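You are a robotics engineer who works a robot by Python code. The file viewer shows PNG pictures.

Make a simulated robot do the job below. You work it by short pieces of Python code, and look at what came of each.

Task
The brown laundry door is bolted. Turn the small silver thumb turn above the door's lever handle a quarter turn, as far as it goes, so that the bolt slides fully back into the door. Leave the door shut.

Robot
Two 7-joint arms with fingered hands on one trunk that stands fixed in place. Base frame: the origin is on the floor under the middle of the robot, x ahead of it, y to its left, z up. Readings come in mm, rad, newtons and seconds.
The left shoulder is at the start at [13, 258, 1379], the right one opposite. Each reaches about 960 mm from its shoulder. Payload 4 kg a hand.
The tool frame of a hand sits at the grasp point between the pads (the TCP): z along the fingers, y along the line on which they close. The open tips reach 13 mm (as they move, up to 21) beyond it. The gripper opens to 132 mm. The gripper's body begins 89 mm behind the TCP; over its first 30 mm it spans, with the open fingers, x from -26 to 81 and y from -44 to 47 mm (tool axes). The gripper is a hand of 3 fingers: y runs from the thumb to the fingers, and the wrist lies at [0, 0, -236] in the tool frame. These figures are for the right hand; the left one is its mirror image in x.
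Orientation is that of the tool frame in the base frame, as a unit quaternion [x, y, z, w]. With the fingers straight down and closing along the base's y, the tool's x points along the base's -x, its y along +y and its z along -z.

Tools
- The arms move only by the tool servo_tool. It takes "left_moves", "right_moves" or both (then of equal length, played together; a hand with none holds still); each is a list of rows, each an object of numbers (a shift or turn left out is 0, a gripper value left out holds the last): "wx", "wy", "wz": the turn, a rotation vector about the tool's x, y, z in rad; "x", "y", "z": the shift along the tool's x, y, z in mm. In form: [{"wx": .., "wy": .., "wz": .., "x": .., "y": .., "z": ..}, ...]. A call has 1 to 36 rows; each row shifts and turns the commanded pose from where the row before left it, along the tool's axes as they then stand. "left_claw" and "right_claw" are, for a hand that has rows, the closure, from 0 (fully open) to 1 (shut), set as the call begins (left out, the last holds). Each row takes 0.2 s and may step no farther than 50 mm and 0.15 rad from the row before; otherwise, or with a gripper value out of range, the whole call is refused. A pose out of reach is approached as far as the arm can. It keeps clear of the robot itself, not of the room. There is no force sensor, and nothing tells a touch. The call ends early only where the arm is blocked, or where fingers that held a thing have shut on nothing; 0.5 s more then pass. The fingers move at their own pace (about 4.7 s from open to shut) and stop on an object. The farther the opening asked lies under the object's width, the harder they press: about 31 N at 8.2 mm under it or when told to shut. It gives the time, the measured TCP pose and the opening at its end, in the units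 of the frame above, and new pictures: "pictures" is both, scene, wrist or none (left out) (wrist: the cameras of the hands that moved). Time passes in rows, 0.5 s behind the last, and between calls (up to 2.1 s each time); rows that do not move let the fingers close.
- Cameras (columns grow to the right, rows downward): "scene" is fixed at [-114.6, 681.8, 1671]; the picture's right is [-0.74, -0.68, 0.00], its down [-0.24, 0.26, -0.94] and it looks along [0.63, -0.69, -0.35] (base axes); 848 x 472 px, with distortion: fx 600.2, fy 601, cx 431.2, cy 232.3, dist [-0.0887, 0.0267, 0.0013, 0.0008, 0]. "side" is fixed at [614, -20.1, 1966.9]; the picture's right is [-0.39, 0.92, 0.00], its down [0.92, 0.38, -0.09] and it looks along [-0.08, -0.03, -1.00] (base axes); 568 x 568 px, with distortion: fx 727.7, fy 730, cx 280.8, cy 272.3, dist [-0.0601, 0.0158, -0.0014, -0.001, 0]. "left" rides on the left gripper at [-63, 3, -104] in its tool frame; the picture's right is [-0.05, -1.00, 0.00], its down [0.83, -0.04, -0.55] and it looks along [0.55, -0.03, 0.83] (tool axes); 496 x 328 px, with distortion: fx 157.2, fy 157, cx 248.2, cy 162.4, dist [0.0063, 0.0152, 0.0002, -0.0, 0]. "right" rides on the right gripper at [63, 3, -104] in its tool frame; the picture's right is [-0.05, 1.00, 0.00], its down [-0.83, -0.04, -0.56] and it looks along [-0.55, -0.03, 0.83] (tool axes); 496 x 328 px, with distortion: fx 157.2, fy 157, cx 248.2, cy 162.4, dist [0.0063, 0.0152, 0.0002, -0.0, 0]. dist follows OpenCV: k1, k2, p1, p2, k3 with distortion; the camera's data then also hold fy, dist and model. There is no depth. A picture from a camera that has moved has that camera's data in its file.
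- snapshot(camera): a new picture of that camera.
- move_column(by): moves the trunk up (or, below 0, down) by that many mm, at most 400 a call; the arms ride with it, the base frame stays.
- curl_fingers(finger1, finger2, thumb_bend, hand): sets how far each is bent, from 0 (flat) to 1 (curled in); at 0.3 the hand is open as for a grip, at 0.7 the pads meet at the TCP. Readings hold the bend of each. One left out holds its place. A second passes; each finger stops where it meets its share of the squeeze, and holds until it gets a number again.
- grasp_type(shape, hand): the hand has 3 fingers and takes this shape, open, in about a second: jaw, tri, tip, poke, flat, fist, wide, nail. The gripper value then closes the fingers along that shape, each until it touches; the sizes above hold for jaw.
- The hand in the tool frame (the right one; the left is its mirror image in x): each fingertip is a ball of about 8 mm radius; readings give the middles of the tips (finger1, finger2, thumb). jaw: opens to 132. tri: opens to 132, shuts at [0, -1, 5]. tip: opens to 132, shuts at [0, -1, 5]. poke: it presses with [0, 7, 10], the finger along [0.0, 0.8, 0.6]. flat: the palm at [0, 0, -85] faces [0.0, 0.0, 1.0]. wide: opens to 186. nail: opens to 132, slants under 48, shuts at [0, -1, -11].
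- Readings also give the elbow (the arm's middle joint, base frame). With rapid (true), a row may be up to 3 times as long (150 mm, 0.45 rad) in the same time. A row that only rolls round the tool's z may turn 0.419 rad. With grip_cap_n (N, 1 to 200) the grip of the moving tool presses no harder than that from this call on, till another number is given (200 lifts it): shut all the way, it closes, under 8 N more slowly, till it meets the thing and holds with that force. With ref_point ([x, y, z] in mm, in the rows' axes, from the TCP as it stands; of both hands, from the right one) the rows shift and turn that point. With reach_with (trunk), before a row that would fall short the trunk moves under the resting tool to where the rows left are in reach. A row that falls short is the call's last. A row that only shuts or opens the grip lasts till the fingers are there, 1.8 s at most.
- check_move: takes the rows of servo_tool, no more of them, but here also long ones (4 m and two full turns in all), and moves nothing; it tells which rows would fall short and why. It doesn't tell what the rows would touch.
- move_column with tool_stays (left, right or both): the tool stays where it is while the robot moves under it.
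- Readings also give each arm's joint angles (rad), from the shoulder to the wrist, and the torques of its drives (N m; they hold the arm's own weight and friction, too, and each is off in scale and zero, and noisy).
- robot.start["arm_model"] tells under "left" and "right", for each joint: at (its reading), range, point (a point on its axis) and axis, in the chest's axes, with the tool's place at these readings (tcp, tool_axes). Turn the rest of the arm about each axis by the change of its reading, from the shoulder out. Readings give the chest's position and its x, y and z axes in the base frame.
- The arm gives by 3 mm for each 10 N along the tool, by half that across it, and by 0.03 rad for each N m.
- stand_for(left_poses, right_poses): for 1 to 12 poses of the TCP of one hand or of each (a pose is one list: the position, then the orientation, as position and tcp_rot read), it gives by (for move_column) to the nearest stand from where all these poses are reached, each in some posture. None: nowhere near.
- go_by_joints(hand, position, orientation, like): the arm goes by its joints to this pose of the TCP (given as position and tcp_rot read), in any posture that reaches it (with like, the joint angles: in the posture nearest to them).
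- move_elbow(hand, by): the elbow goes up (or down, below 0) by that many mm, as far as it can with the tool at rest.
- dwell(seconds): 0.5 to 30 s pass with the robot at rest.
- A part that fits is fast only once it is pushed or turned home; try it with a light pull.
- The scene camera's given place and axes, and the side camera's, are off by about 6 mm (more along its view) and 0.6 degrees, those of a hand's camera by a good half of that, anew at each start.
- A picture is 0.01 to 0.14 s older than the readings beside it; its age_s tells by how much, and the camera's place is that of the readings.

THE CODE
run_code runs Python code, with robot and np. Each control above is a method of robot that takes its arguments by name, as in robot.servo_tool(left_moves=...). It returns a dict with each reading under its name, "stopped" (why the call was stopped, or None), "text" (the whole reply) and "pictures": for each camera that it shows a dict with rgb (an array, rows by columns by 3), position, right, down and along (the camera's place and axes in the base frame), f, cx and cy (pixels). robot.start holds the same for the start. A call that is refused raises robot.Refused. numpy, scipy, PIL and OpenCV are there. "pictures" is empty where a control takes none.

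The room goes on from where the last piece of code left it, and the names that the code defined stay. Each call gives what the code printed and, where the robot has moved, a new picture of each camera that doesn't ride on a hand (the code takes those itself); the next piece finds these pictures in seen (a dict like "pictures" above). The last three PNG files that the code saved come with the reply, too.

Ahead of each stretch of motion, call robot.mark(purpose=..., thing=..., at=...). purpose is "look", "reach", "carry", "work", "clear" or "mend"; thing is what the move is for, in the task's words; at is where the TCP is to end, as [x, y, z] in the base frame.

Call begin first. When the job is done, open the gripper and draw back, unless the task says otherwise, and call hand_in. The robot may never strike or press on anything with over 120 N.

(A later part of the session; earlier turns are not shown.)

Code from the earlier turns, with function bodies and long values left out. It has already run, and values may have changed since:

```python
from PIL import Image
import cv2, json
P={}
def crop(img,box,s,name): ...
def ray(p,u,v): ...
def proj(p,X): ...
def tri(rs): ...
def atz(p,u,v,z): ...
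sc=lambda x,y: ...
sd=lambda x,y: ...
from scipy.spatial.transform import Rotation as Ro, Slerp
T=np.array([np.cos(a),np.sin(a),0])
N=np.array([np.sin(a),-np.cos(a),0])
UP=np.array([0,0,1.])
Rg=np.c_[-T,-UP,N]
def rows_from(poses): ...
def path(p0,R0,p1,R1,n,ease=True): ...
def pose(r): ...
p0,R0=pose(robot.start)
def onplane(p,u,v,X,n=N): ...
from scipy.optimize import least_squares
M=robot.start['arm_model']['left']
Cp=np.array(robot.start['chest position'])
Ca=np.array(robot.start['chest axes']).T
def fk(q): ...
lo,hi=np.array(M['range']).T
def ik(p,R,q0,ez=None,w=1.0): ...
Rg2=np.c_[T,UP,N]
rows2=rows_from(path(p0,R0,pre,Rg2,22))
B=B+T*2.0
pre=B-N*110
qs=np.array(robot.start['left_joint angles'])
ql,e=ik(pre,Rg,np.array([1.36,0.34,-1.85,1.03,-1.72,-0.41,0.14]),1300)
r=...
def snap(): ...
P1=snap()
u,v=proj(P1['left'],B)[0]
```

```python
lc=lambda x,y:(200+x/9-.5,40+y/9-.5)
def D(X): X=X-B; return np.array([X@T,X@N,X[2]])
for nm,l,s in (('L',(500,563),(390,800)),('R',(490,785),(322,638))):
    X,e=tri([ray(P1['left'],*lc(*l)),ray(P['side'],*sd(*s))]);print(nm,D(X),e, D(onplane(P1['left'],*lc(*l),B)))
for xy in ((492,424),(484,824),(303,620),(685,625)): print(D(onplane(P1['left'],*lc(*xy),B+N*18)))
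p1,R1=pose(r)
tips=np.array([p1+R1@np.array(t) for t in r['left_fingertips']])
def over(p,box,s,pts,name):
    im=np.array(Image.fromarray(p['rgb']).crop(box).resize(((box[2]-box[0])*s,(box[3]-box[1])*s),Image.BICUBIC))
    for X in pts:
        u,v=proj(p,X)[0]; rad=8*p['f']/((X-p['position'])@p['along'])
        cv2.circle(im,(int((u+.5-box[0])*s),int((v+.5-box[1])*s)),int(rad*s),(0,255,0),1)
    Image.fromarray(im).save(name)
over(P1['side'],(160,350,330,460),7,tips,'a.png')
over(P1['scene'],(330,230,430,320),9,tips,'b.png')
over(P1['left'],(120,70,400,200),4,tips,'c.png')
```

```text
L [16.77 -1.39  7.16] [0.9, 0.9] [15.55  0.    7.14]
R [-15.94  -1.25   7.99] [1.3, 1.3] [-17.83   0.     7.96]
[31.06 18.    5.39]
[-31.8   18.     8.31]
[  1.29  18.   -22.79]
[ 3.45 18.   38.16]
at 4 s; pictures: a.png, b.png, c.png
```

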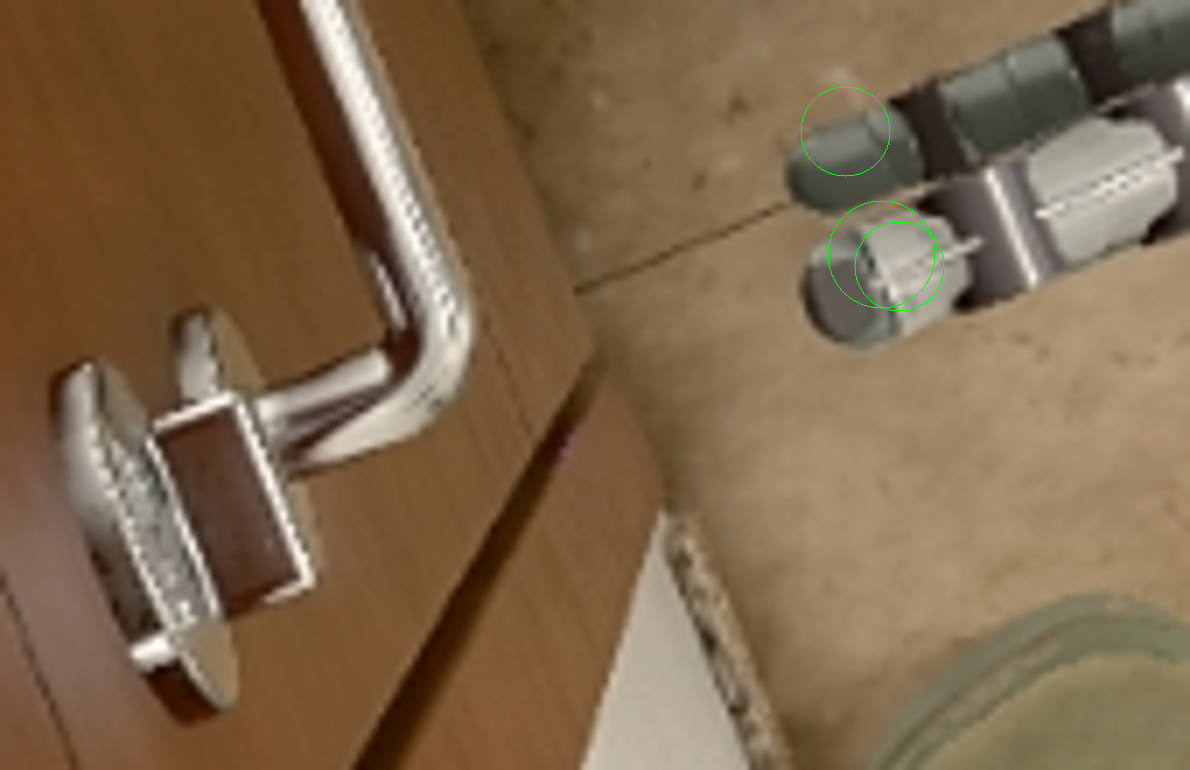

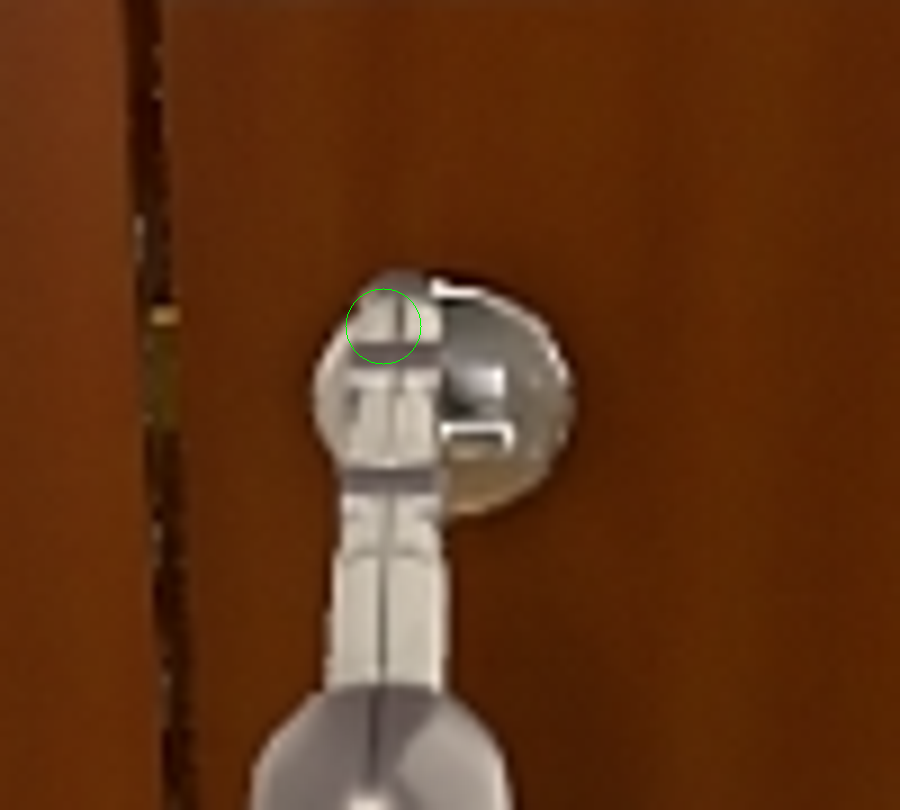

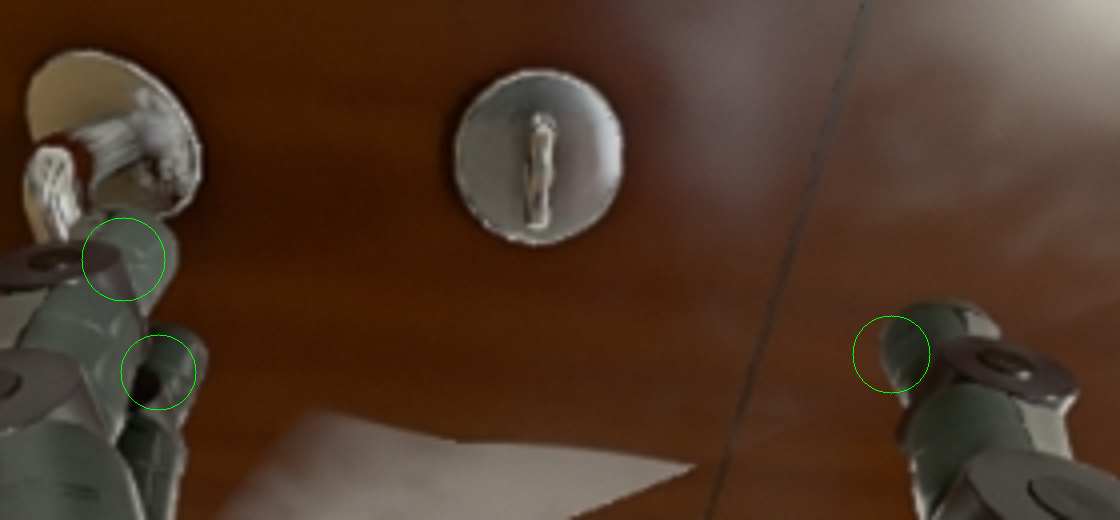

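```python
B1=B-3*T-6*N+4*UP
tgt=B1-N*24
robot.mark(purpose='reach',thing='thumb turn',at=[float(v) for v in B1])
r=robot.servo_tool(left_moves=rows_from(path(pre,Rg,tgt,Rg,15)),left_claw=0.78,pictures='none')
print(r['text']);print(tgt)
P2=snap()
p1,R1=pose(r)
tips=np.array([p1+R1@np.array(t) for t in r['left_fingertips']])
over(P2['side'],(160,370,270,460),10,tips,'a.png')
over(P2['scene'],(330,230,430,320),9,tips,'b.png')
over(P2['left'],(180,40,320,220),6,tips,'c.png')
```

```text
time_s: 8.6
left_position: [710.9, -50.7, 1147.1]
left_tcp_rot: [-0.271, 0.654, -0.652, 0.272]
left_opening: 29.0
left_shape: jaw
left_bend: [0.61, 0.61, 0.61]
left_fingertips: [[-12.3, 22.1, 5.0], [11.8, 21.6, 4.8], [0.2, -24.1, 3.4]]
left_joint angles: [1.323, 0.466, -1.773, 1.203, -1.691, -0.375, 0.003]
left_joint torques: [21.41, -0.49, 10.91, 1.84, 0.83, -0.71, 0.07]
left_elbow: [315.6, 384.2, 1294.3]
right_position: [457.4, -174.6, 1325.0]
right_tcp_rot: [0.001, 1.0, -0.001, -0.001]
right_opening: 132.2
right_shape: jaw
right_bend: [0.3, 0.3, 0.3]
right_fingertips: [[11.7, 74.8, 4.8], [-12.0, 74.7, 5.2], [0.2, -75.1, 4.0]]
right_joint angles: [1.599, 0.763, -1.082, 2.021, 1.817, -2.012, -0.251]
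right_joint torques: [25.26, 0.12, 11.43, -1.46, -0.89, -0.14, 0.05]
right_elbow: [276.5, -473.1, 1398.0]
left joints allow a turn about the tool's z of: [3.665, -2.967]
trunk travel left (down, up): [-403.0, 58.0]
chest position: [-21.7, 0.4, 1379.0]
chest axes: [[0.9999, 0.0, -0.0135], [0.0, 1.0, 0.0004], [0.0135, -0.0004, 0.9999]]
[ 710.84  -51.03 1146.5 ]
at 9 s; pictures: scene, side, a.png, b.png, c.png
```

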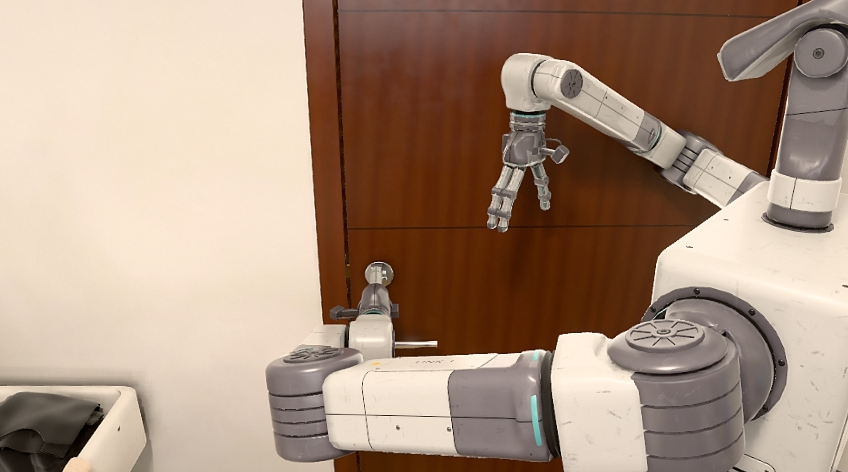

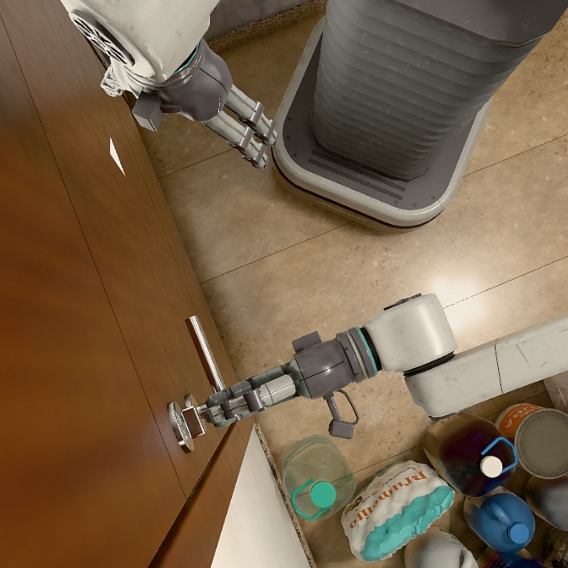

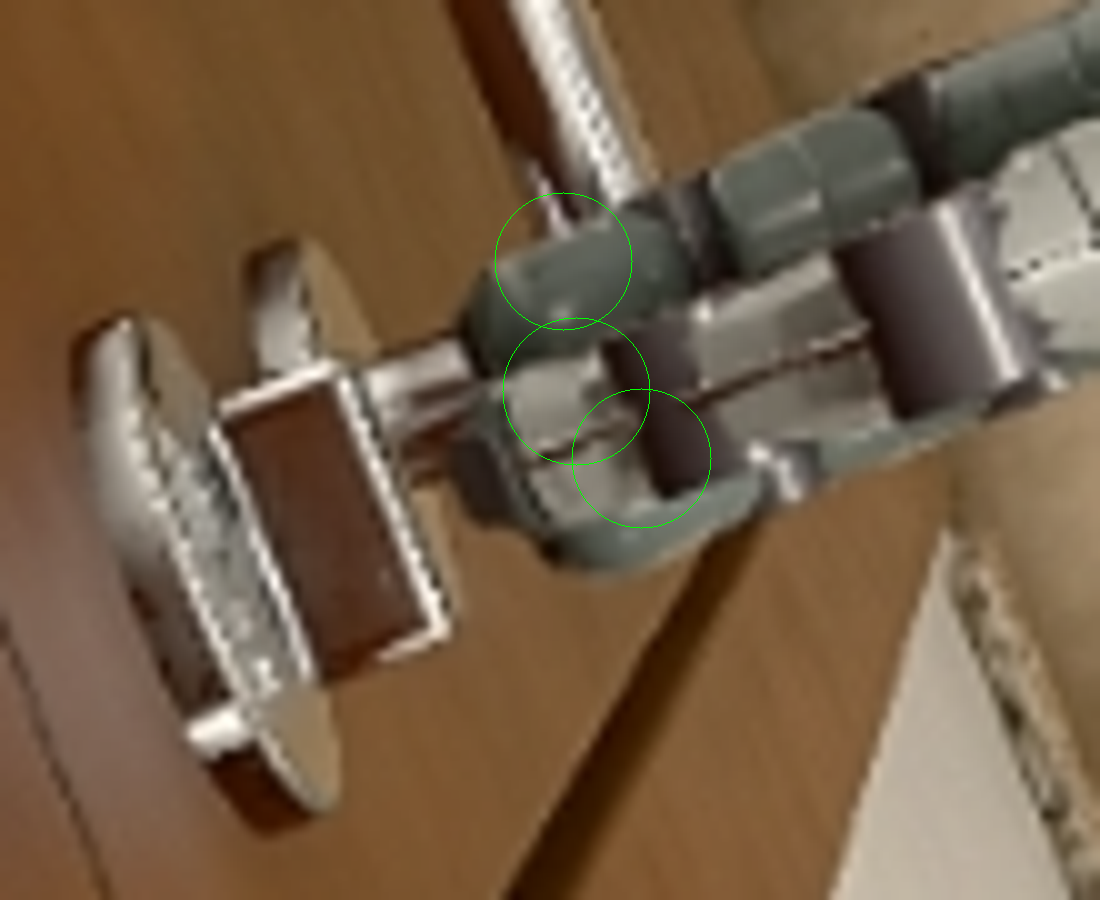

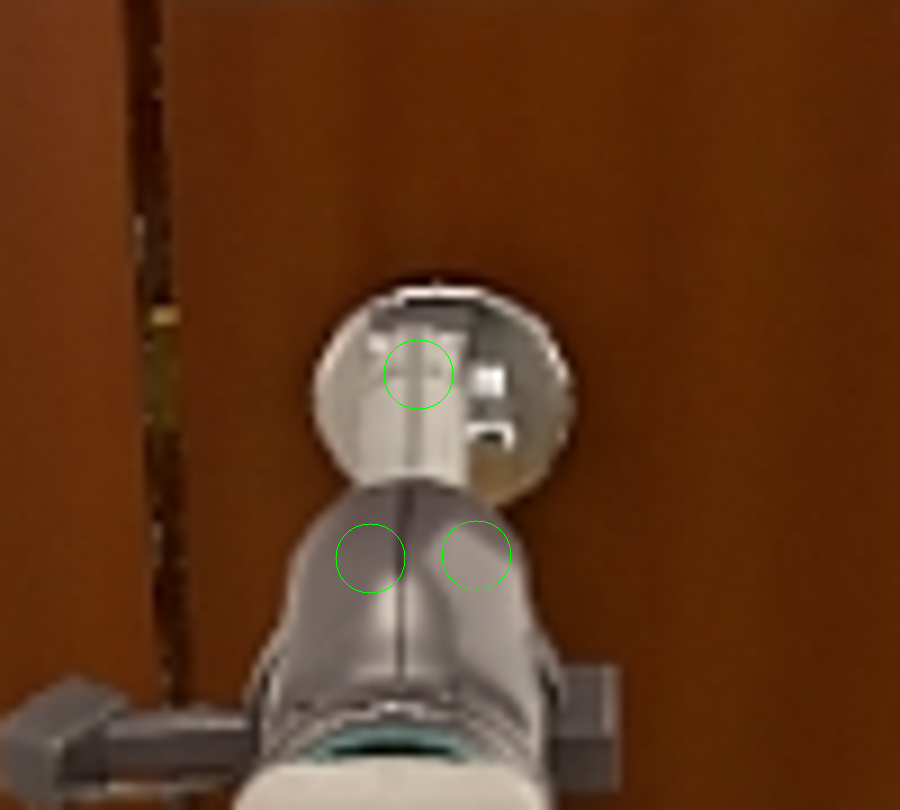

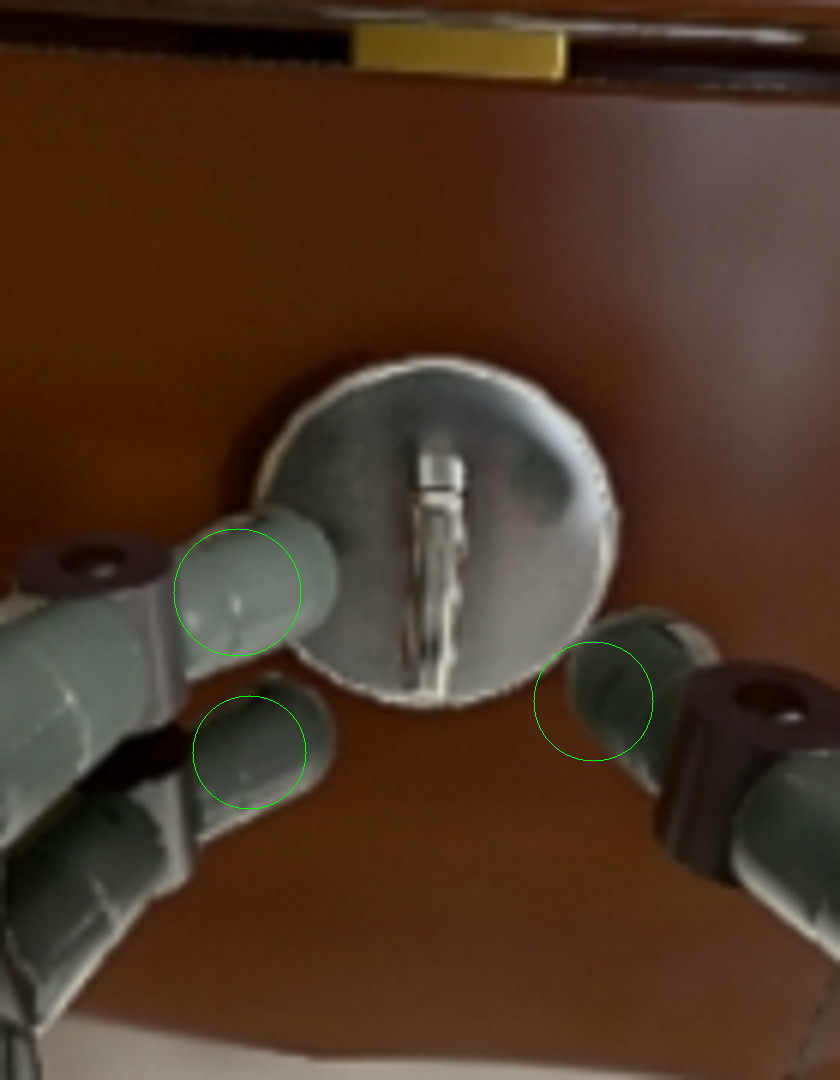

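```python
r2=r
def px(o,s): return lambda x,y:np.array([o[0]+x/s-.5,o[1]+y/s-.5])
l2=px((180,40),6); l1=px((120,70),4); l1b=px((200,40),9); s2=px((160,370),10); s1=px((160,350),7)
pa=np.array([656.3,7.2,1142.8]);Ra=Ro.from_quat([-0.269,0.655,-0.652,0.271]).as_matrix()
tipsA=np.array([pa+Ra@np.array(t) for t in robot.start['left_fingertips']]); tipsB=tips
def adj(p,e):
    A=np.c_[p['right'],p['down'],p['along']];q=dict(p)
    q['position']=p['position']+A@e[:3];A2=A@Ro.from_rotvec(e[3:]).as_matrix()
    q['right'],q['down'],q['along']=A2.T;return q
def res(x):
    C=B1+x[0]*T+x[1]*N+x[2]*UP;w=x[3];dr=x[4];rr=x[5];eh=x[6:12];es=x[12:18]
    h1,h2,S=adj(P1['left'],eh),adj(P2['left'],eh),adj(P2['side'],es)
    Rc=C+dr*N
    ob=[(h2,tipsB[0],l2(271,574),1),(h2,tipsB[1],l2(279,731),1),(h2,tipsB[2],l2(628,674),1),
        (h1,tipsA[0],l1(134,250),2),(h1,tipsA[1],l1(168,362),2),(h1,tipsA[2],l1(918,340),2),
        (h2,C+w*T,l2(440,492),.6),(h2,C-w*T,l2(430,700),.8),(h1,C+w*T,l1b(501,560),.7),(h1,C-w*T,l1b(490,785),.6),
        (h2,Rc+rr*T,l2(445,356),1),(h2,Rc-rr*T,l2(426,708),1),(h1,Rc+rr*T,l1b(503,424),1),(h1,Rc-rr*T,l1b(484,824),1),
        (S,C+w*T,s2(452,632),.6),(S,C-w*T,s2(340,360),.6),(S,Rc+rr*T,s2(330,812),1),(S,Rc-rr*T,s2(135,315),1),
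        (S,tipsB[0],s2(610,505),1),(S,tipsB[1],s2(532,315),1),(S,tipsB[2],s2(545,450),1.5),
        (S,tipsA[2],s1(862,292),1),(S,tipsA[1],s1(830,168),1)]
    e=[(proj(c,X)[0]-uv)/s for c,X,uv,s in ob]
    return np.r_[np.ravel(e),eh[:3]/3,eh[3:]/.005,es[:3]/6,es[3:]/.008]
s=least_squares(res,np.r_[0,0,0,16,20,30,np.zeros(12)])
print(s.x[:6],np.sqrt(np.diag(np.linalg.inv(s.jac.T@s.jac)))[:6]);print(s.x[6:]);print(s.fun)
```

```text
[ 0.27 -0.19 -0.08 16.42 19.55 30.11] [0.51 0.74 0.52 0.3  0.83 0.49]
[-4.07  2.26  2.11 -0.   -0.    0.    1.58 -2.49  1.03  0.    0.   -0.  ]
[-0.69 -0.69 -0.3   0.66 -0.04  1.09  0.58 -0.66  0.57 -0.07  0.15 -0.02
  0.21  0.07 -0.47 -0.63  0.7   0.17  0.04  0.2  -0.23 -0.13 -0.57 -0.44
  0.47  0.71 -0.24 -0.38 -0.12  0.2   0.18 -0.43  0.44  0.39 -0.19 -0.52
  0.17  0.68  0.17 -0.04  0.09 -0.31 -0.23  0.15 -0.49 -0.17 -1.36  0.75
  0.7  -0.39 -0.01  0.76  0.26 -0.41  0.17  0.49  0.24 -0.05]
at 9 s; pictures: none, as the robot has not moved
```

```python
G=B1+2.7*N+0.2*T-1.0*UP
robot.mark(purpose='reach',thing='thumb turn',at=[float(v) for v in G])
r=robot.servo_tool(left_moves=rows_from(path(tgt,Rg,G,Rg,5)),left_claw=0.86)
print(r['left_position'],r['left_opening'],r['left_joint torques'],r['stopped'],G)
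if r['stopped'] is None and np.linalg.norm(np.array(r['left_position'])-G)<2.5:
    r=robot.servo_tool(left_moves=[dict(z=0)]*3,left_claw=1.0)
print(r['text'])
P3=snap()
def views(Q):
    crop(Q['side']['rgb'],(160,370,270,460),8,'a.png')
    crop(Q['scene']['rgb'],(330,230,430,320),8,'b.png')
    crop(Q['left']['rgb'],(130,0,370,240),4,'c.png')
views(P3)
```

```text
[729.8, -69.5, 1145.0] 18.0 [22.45, -1.73, 9.84, 0.44, 0.89, -0.64, 0.07] None [ 729.9   -69.74 1145.5 ]
time_s: 11.6
left_position: [730.0, -69.7, 1145.2]
left_tcp_rot: [-0.27, 0.655, -0.651, 0.272]
left_opening: 4.3
left_shape: jaw
left_bend: [0.7, 0.69, 0.69]
left_fingertips: [[-11.8, 8.7, 5.3], [12.4, 9.8, 4.7], [-0.2, -8.5, 3.1]]
left_joint angles: [1.342, 0.377, -1.794, 1.087, -1.733, -0.375, 0.091]
left_joint torques: [22.87, -0.8, 8.89, 0.7, 0.72, -0.78, 0.07]
left_elbow: [330.8, 356.9, 1295.1]
right_position: [459.0, -175.5, 1325.4]
right_tcp_rot: [0.001, 1.0, -0.001, -0.001]
right_opening: 132.2
right_shape: jaw
right_bend: [0.3, 0.3, 0.3]
right_fingertips: [[11.7, 74.8, 4.8], [-12.0, 74.7, 5.2], [0.2, -75.1, 4.0]]
right_joint angles: [1.599, 0.763, -1.08, 2.023, 1.817, -2.012, -0.25]
right_joint torques: [25.34, 0.23, 11.35, -1.53, -0.94, -0.17, 0.02]
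right_elbow: [276.5, -473.1, 1398.0]
left joints allow a turn about the tool's z of: [3.665, -2.793]
trunk travel left (down, up): [-403.0, 58.0]
chest position: [-21.1, -0.5, 1377.9]
chest axes: [[0.9999, 0.0, -0.0137], [0.0, 1.0, 0.0005], [0.0137, -0.0005, 0.9999]]
at 12 s; pictures: scene, side, a.png, b.png, c.png
```

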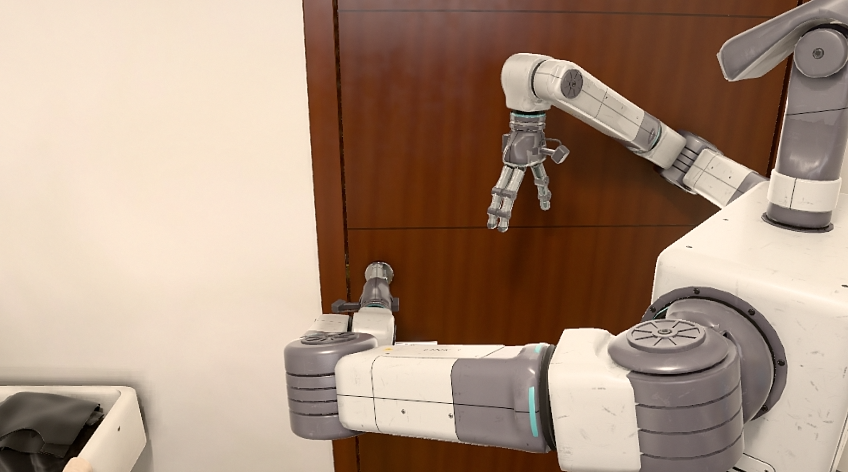

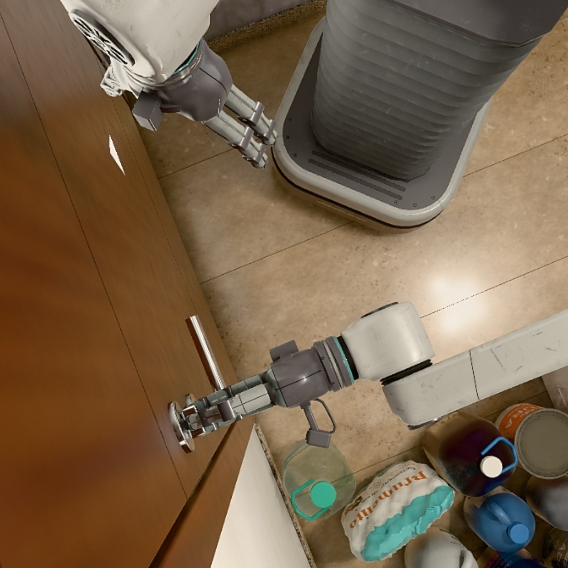

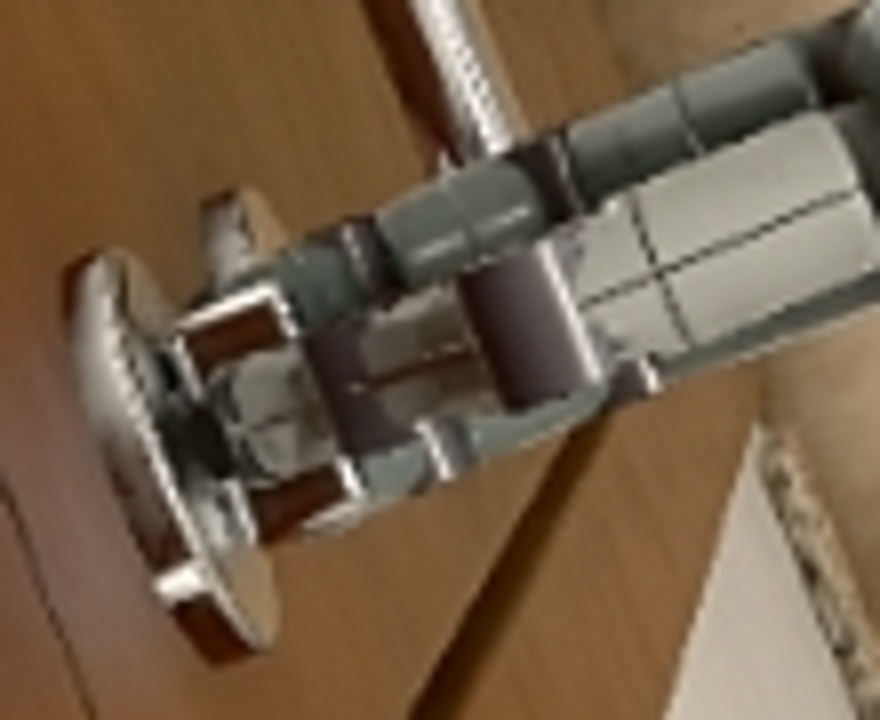

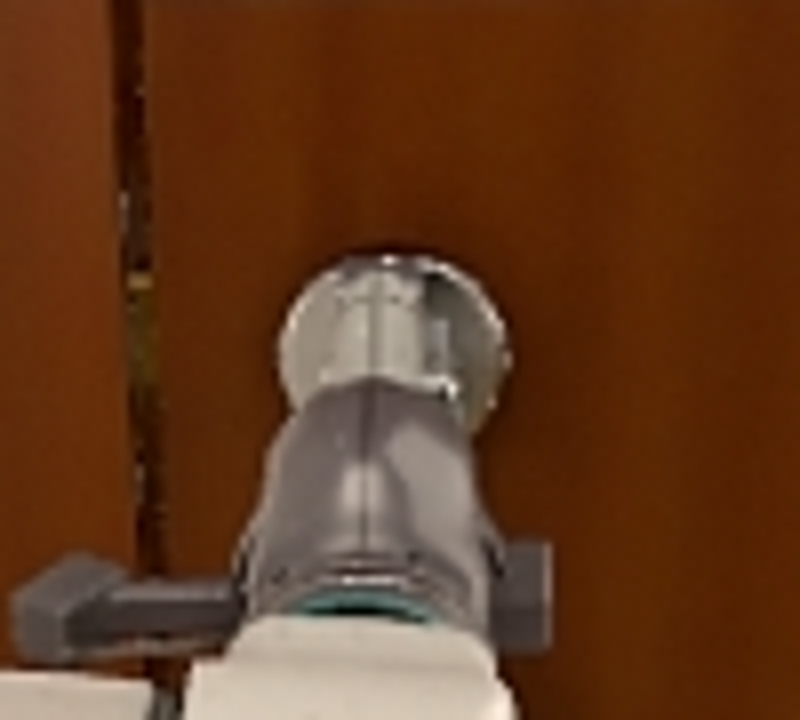

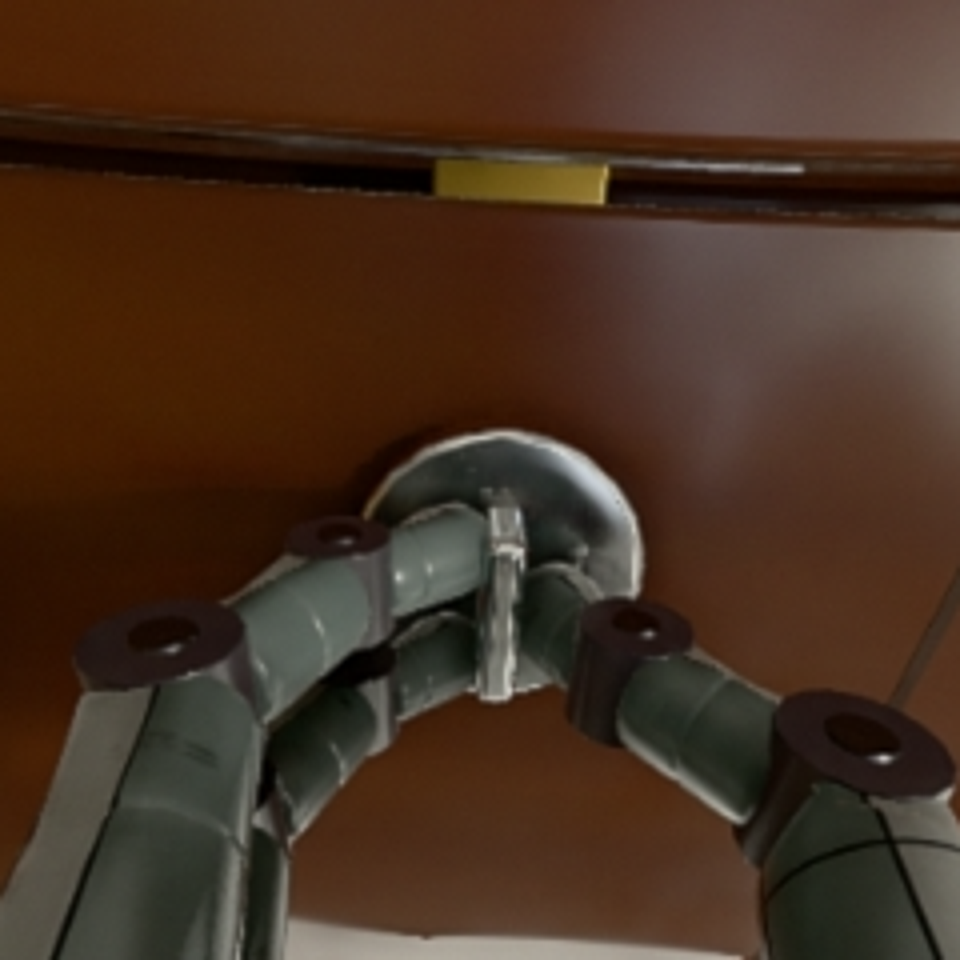

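```python
def show(r):
    p,R=pose(r)
    print('off',Rg.T@(p-G),'rot',np.round(Ro.from_matrix(Rg.T@R).as_rotvec(),3).tolist(),'open',r['left_opening'],r['left_fingertips'],'\n tq',r['left_joint torques'],'q',r['left_joint angles'],r['stopped'])
show(r)
robot.mark(purpose='work',thing='thumb turn',at=[float(v) for v in G])
r=robot.servo_tool(left_moves=[dict(wz=0.06)]*4); ang=0.24
show(r)
P4=snap();views(P4)
```

```text
off [-0.1   0.3   0.05] rot [-0.004, 0.0, 0.005] open 4.3 [[-11.8, 8.7, 5.3], [12.4, 9.8, 4.7], [-0.2, -8.5, 3.1]] 
 tq [22.87, -0.8, 8.89, 0.7, 0.72, -0.78, 0.07] q [1.342, 0.377, -1.794, 1.087, -1.733, -0.375, 0.091] None
off [ 0.04  0.3  -0.38] rot [-0.002, 0.001, 0.234] open 4.3 [[-12.4, 10.8, 4.5], [12.4, 9.8, 4.7], [-0.2, -8.5, 3.1]] 
 tq [23.47, -2.12, 10.51, 0.38, 0.78, -1.16, 0.06] q [1.339, 0.377, -1.794, 1.087, -1.731, -0.379, -0.143] None
at 13 s; pictures: scene, side, a.png, b.png, c.png
```

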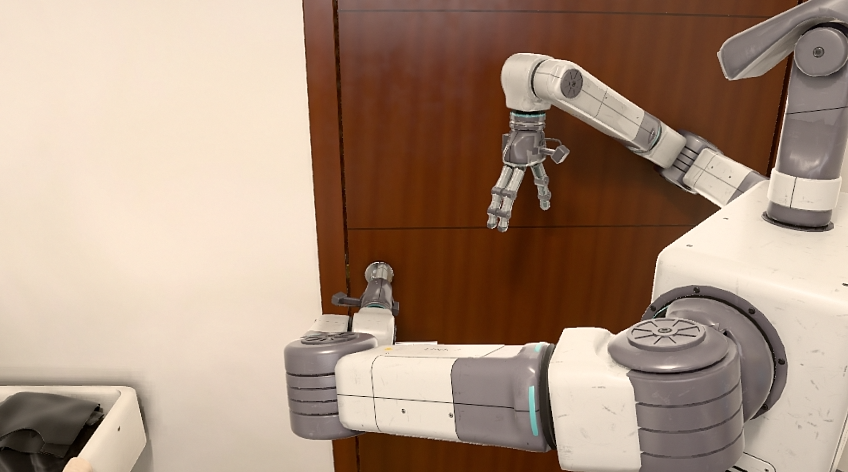

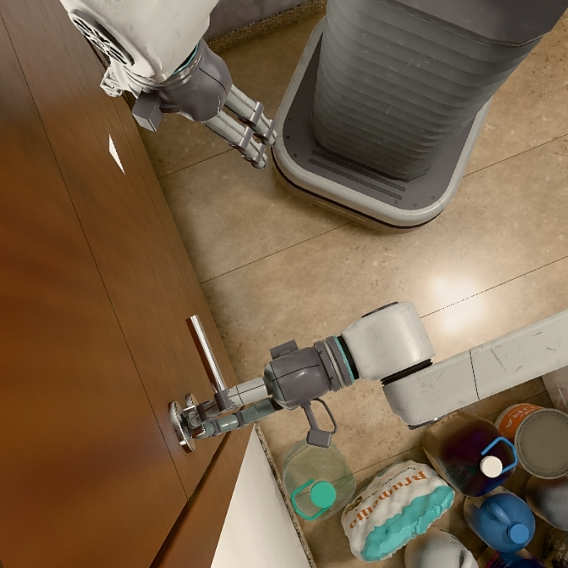

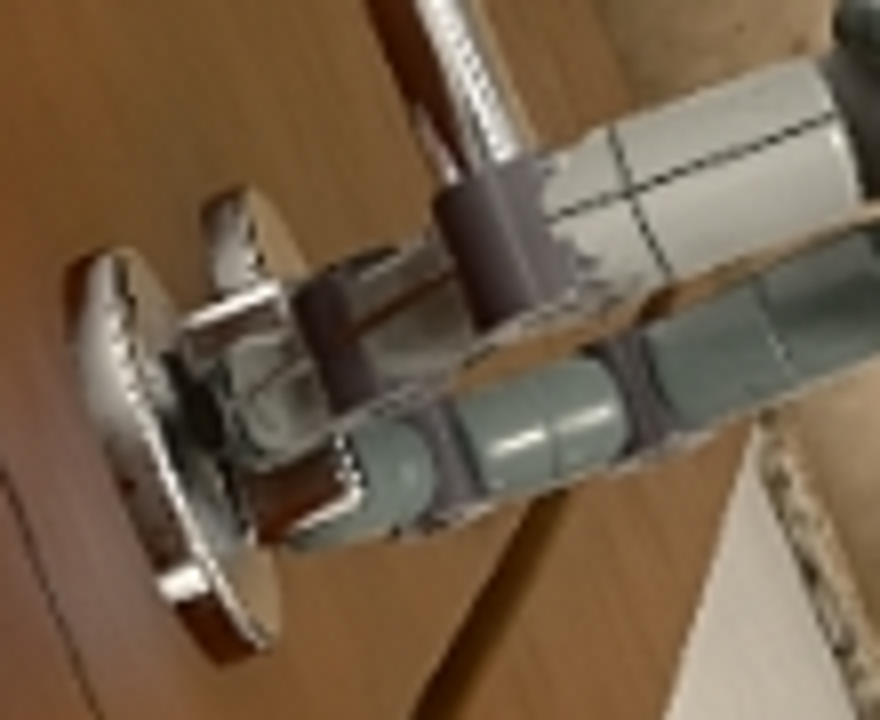

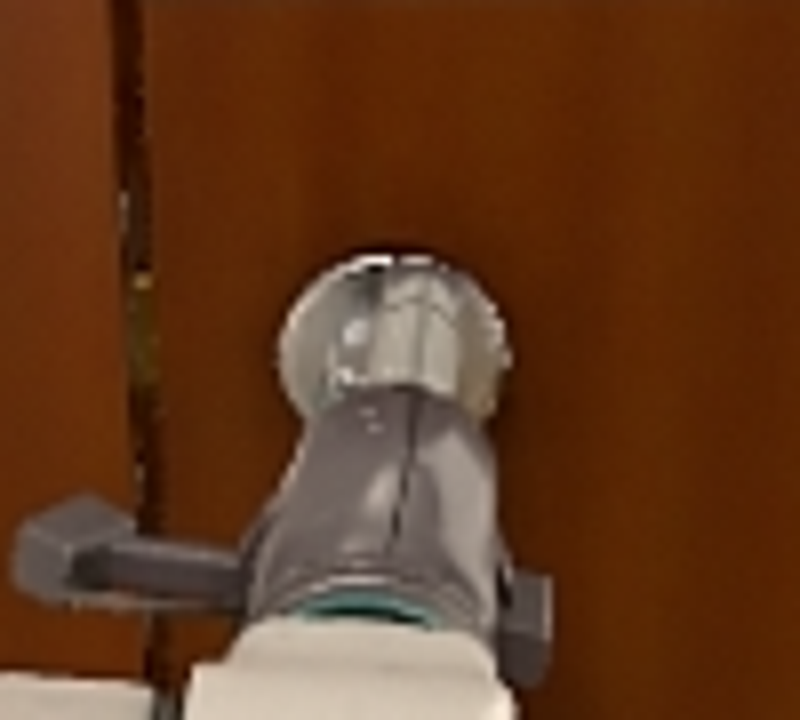

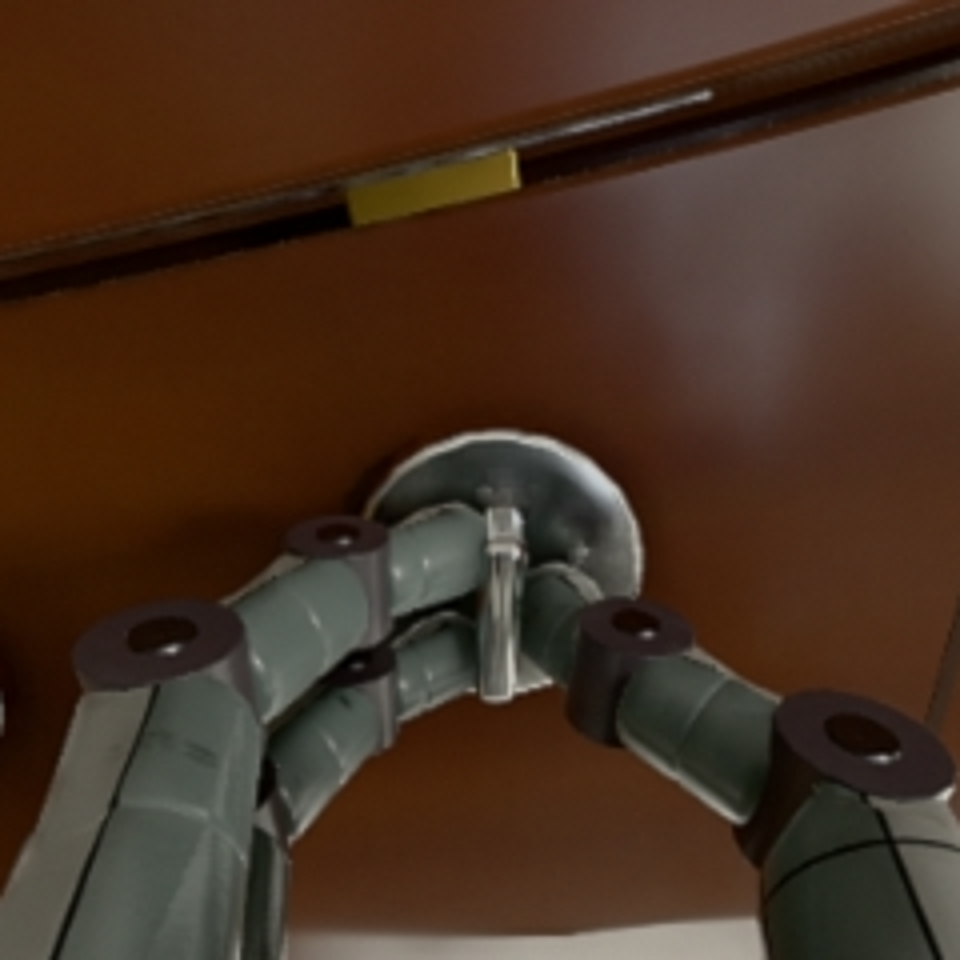

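```python
steps=[0.07,0.12]+[0.14]*7+[0.10,0.06,0.04,0.02]
r=robot.servo_tool(left_moves=[dict(wz=s) for s in steps]); ang+=sum(steps);print(ang)
show(r)
P5=snap();views(P5)
```

```text
1.6300000000000001
off [ 0.11  0.9  -0.31] rot [-0.007, -0.002, 1.631] open 4.3 [[-12.4, 10.8, 4.5], [12.4, 9.8, 4.7], [-0.2, -8.5, 3.1]] 
 tq [22.25, 0.1, 10.58, 2.84, 0.85, -1.12, 0.01] q [1.251, 0.393, -1.63, 1.094, -1.888, -0.304, -1.511] None
at 16 s; pictures: scene, side, a.png, b.png, c.png
```

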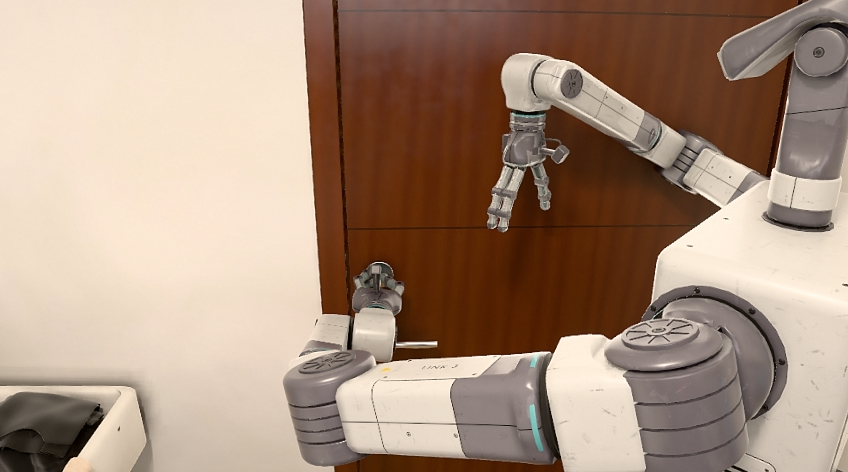

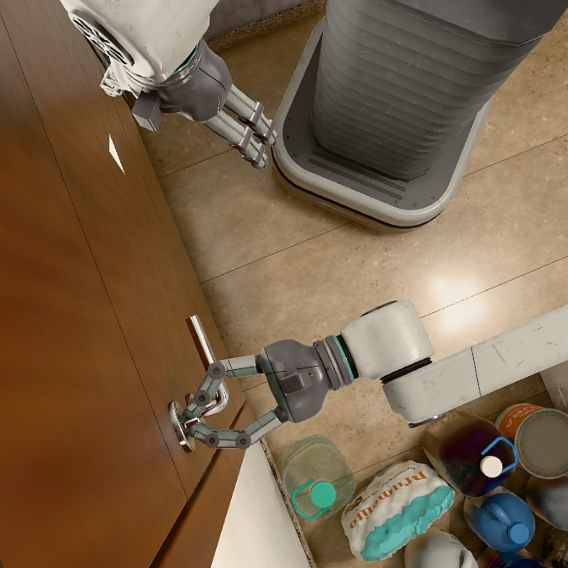

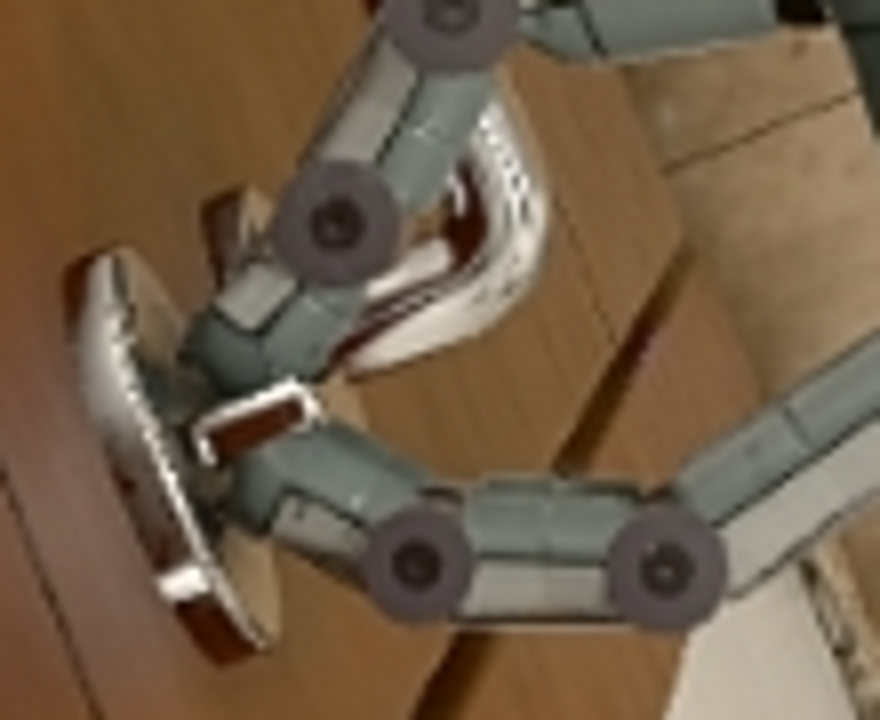

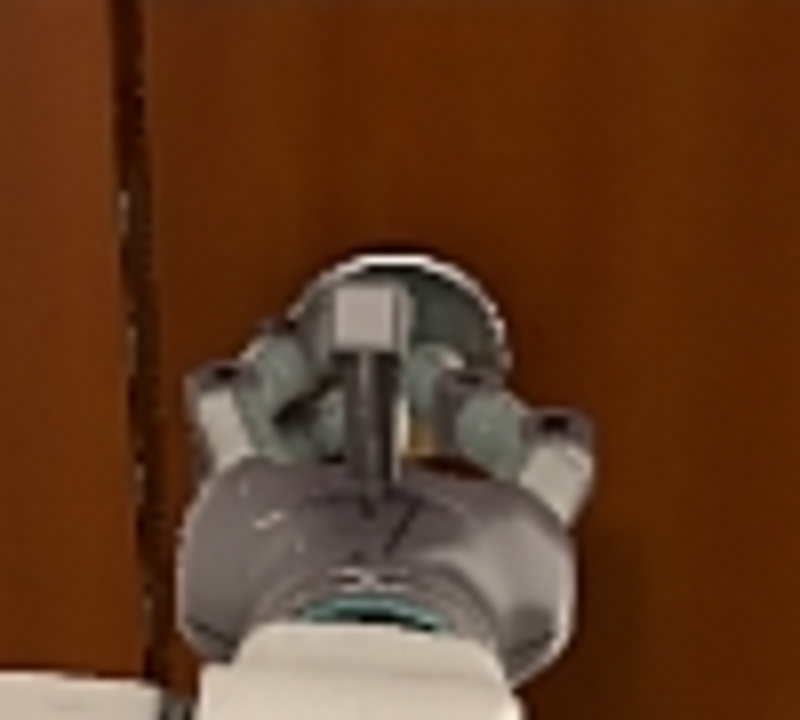

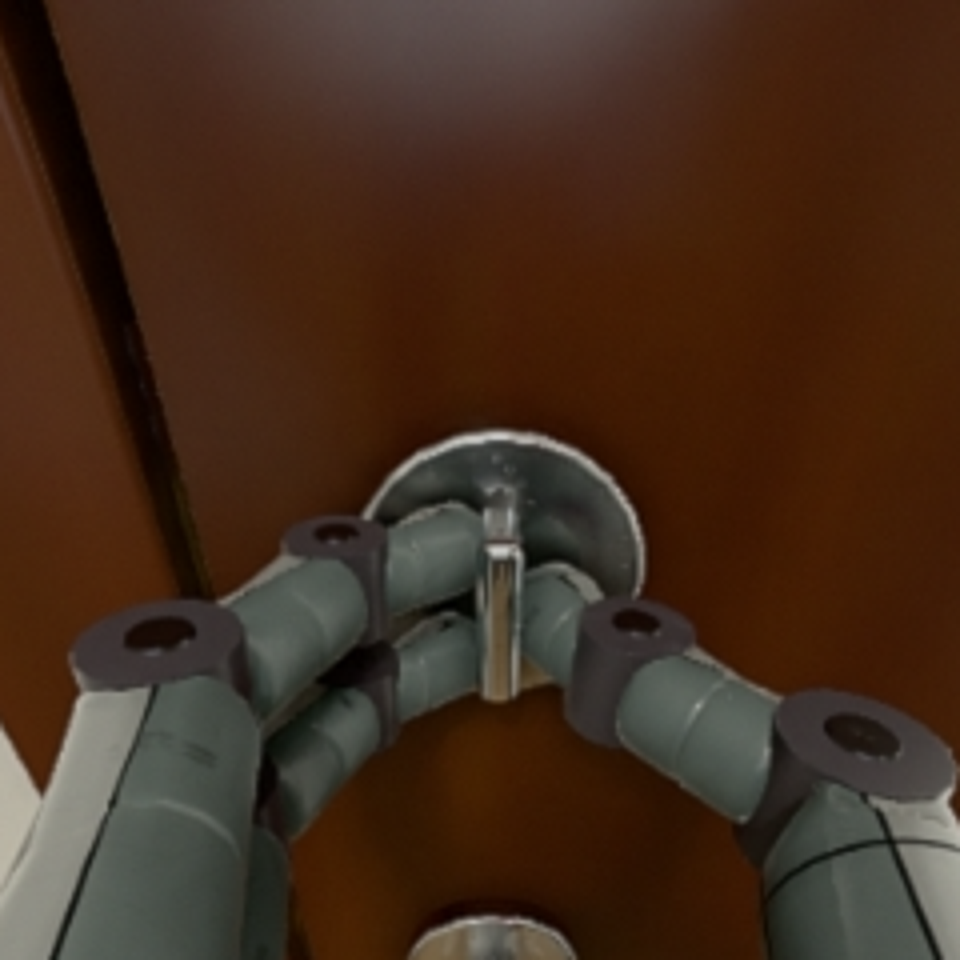

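```python
r=robot.servo_tool(left_moves=[dict(wz=0.035)]*2); ang+=0.07
show(r)
P6=snap()
def strip(Qs,c,box,s,name,gain=1):
    ims=[np.array(Image.fromarray(np.clip(Q[c]['rgb']*float(gain),0,255).astype(np.uint8)).crop(box).resize(((box[2]-box[0])*s,(box[3]-box[1])*s),Image.BICUBIC)) for Q in Qs]
    Image.fromarray(np.hstack(ims)).save(name)
strip([P3,P4,P5,P6],'left',(238,112,274,184),10,'a.png')
strip([P5,P6],'left',(140,60,210,160),8,'b.png',2)
strip([P3,P5,P6],'scene',(335,245,362,295),14,'c.png',2)
```

```text
off [ 0.11  1.   -0.17] rot [0.001, -0.001, 1.698] open 4.4 [[-12.6, 11.4, 5.1], [11.2, 7.9, 5.0], [-0.2, -8.5, 3.1]] 
 tq [23.04, -0.98, 9.84, 2.26, 0.81, -0.83, -0.19] q [1.25, 0.391, -1.628, 1.093, -1.908, -0.307, -1.562] None
at 16 s; pictures: scene, side, a.png, b.png, c.png
```

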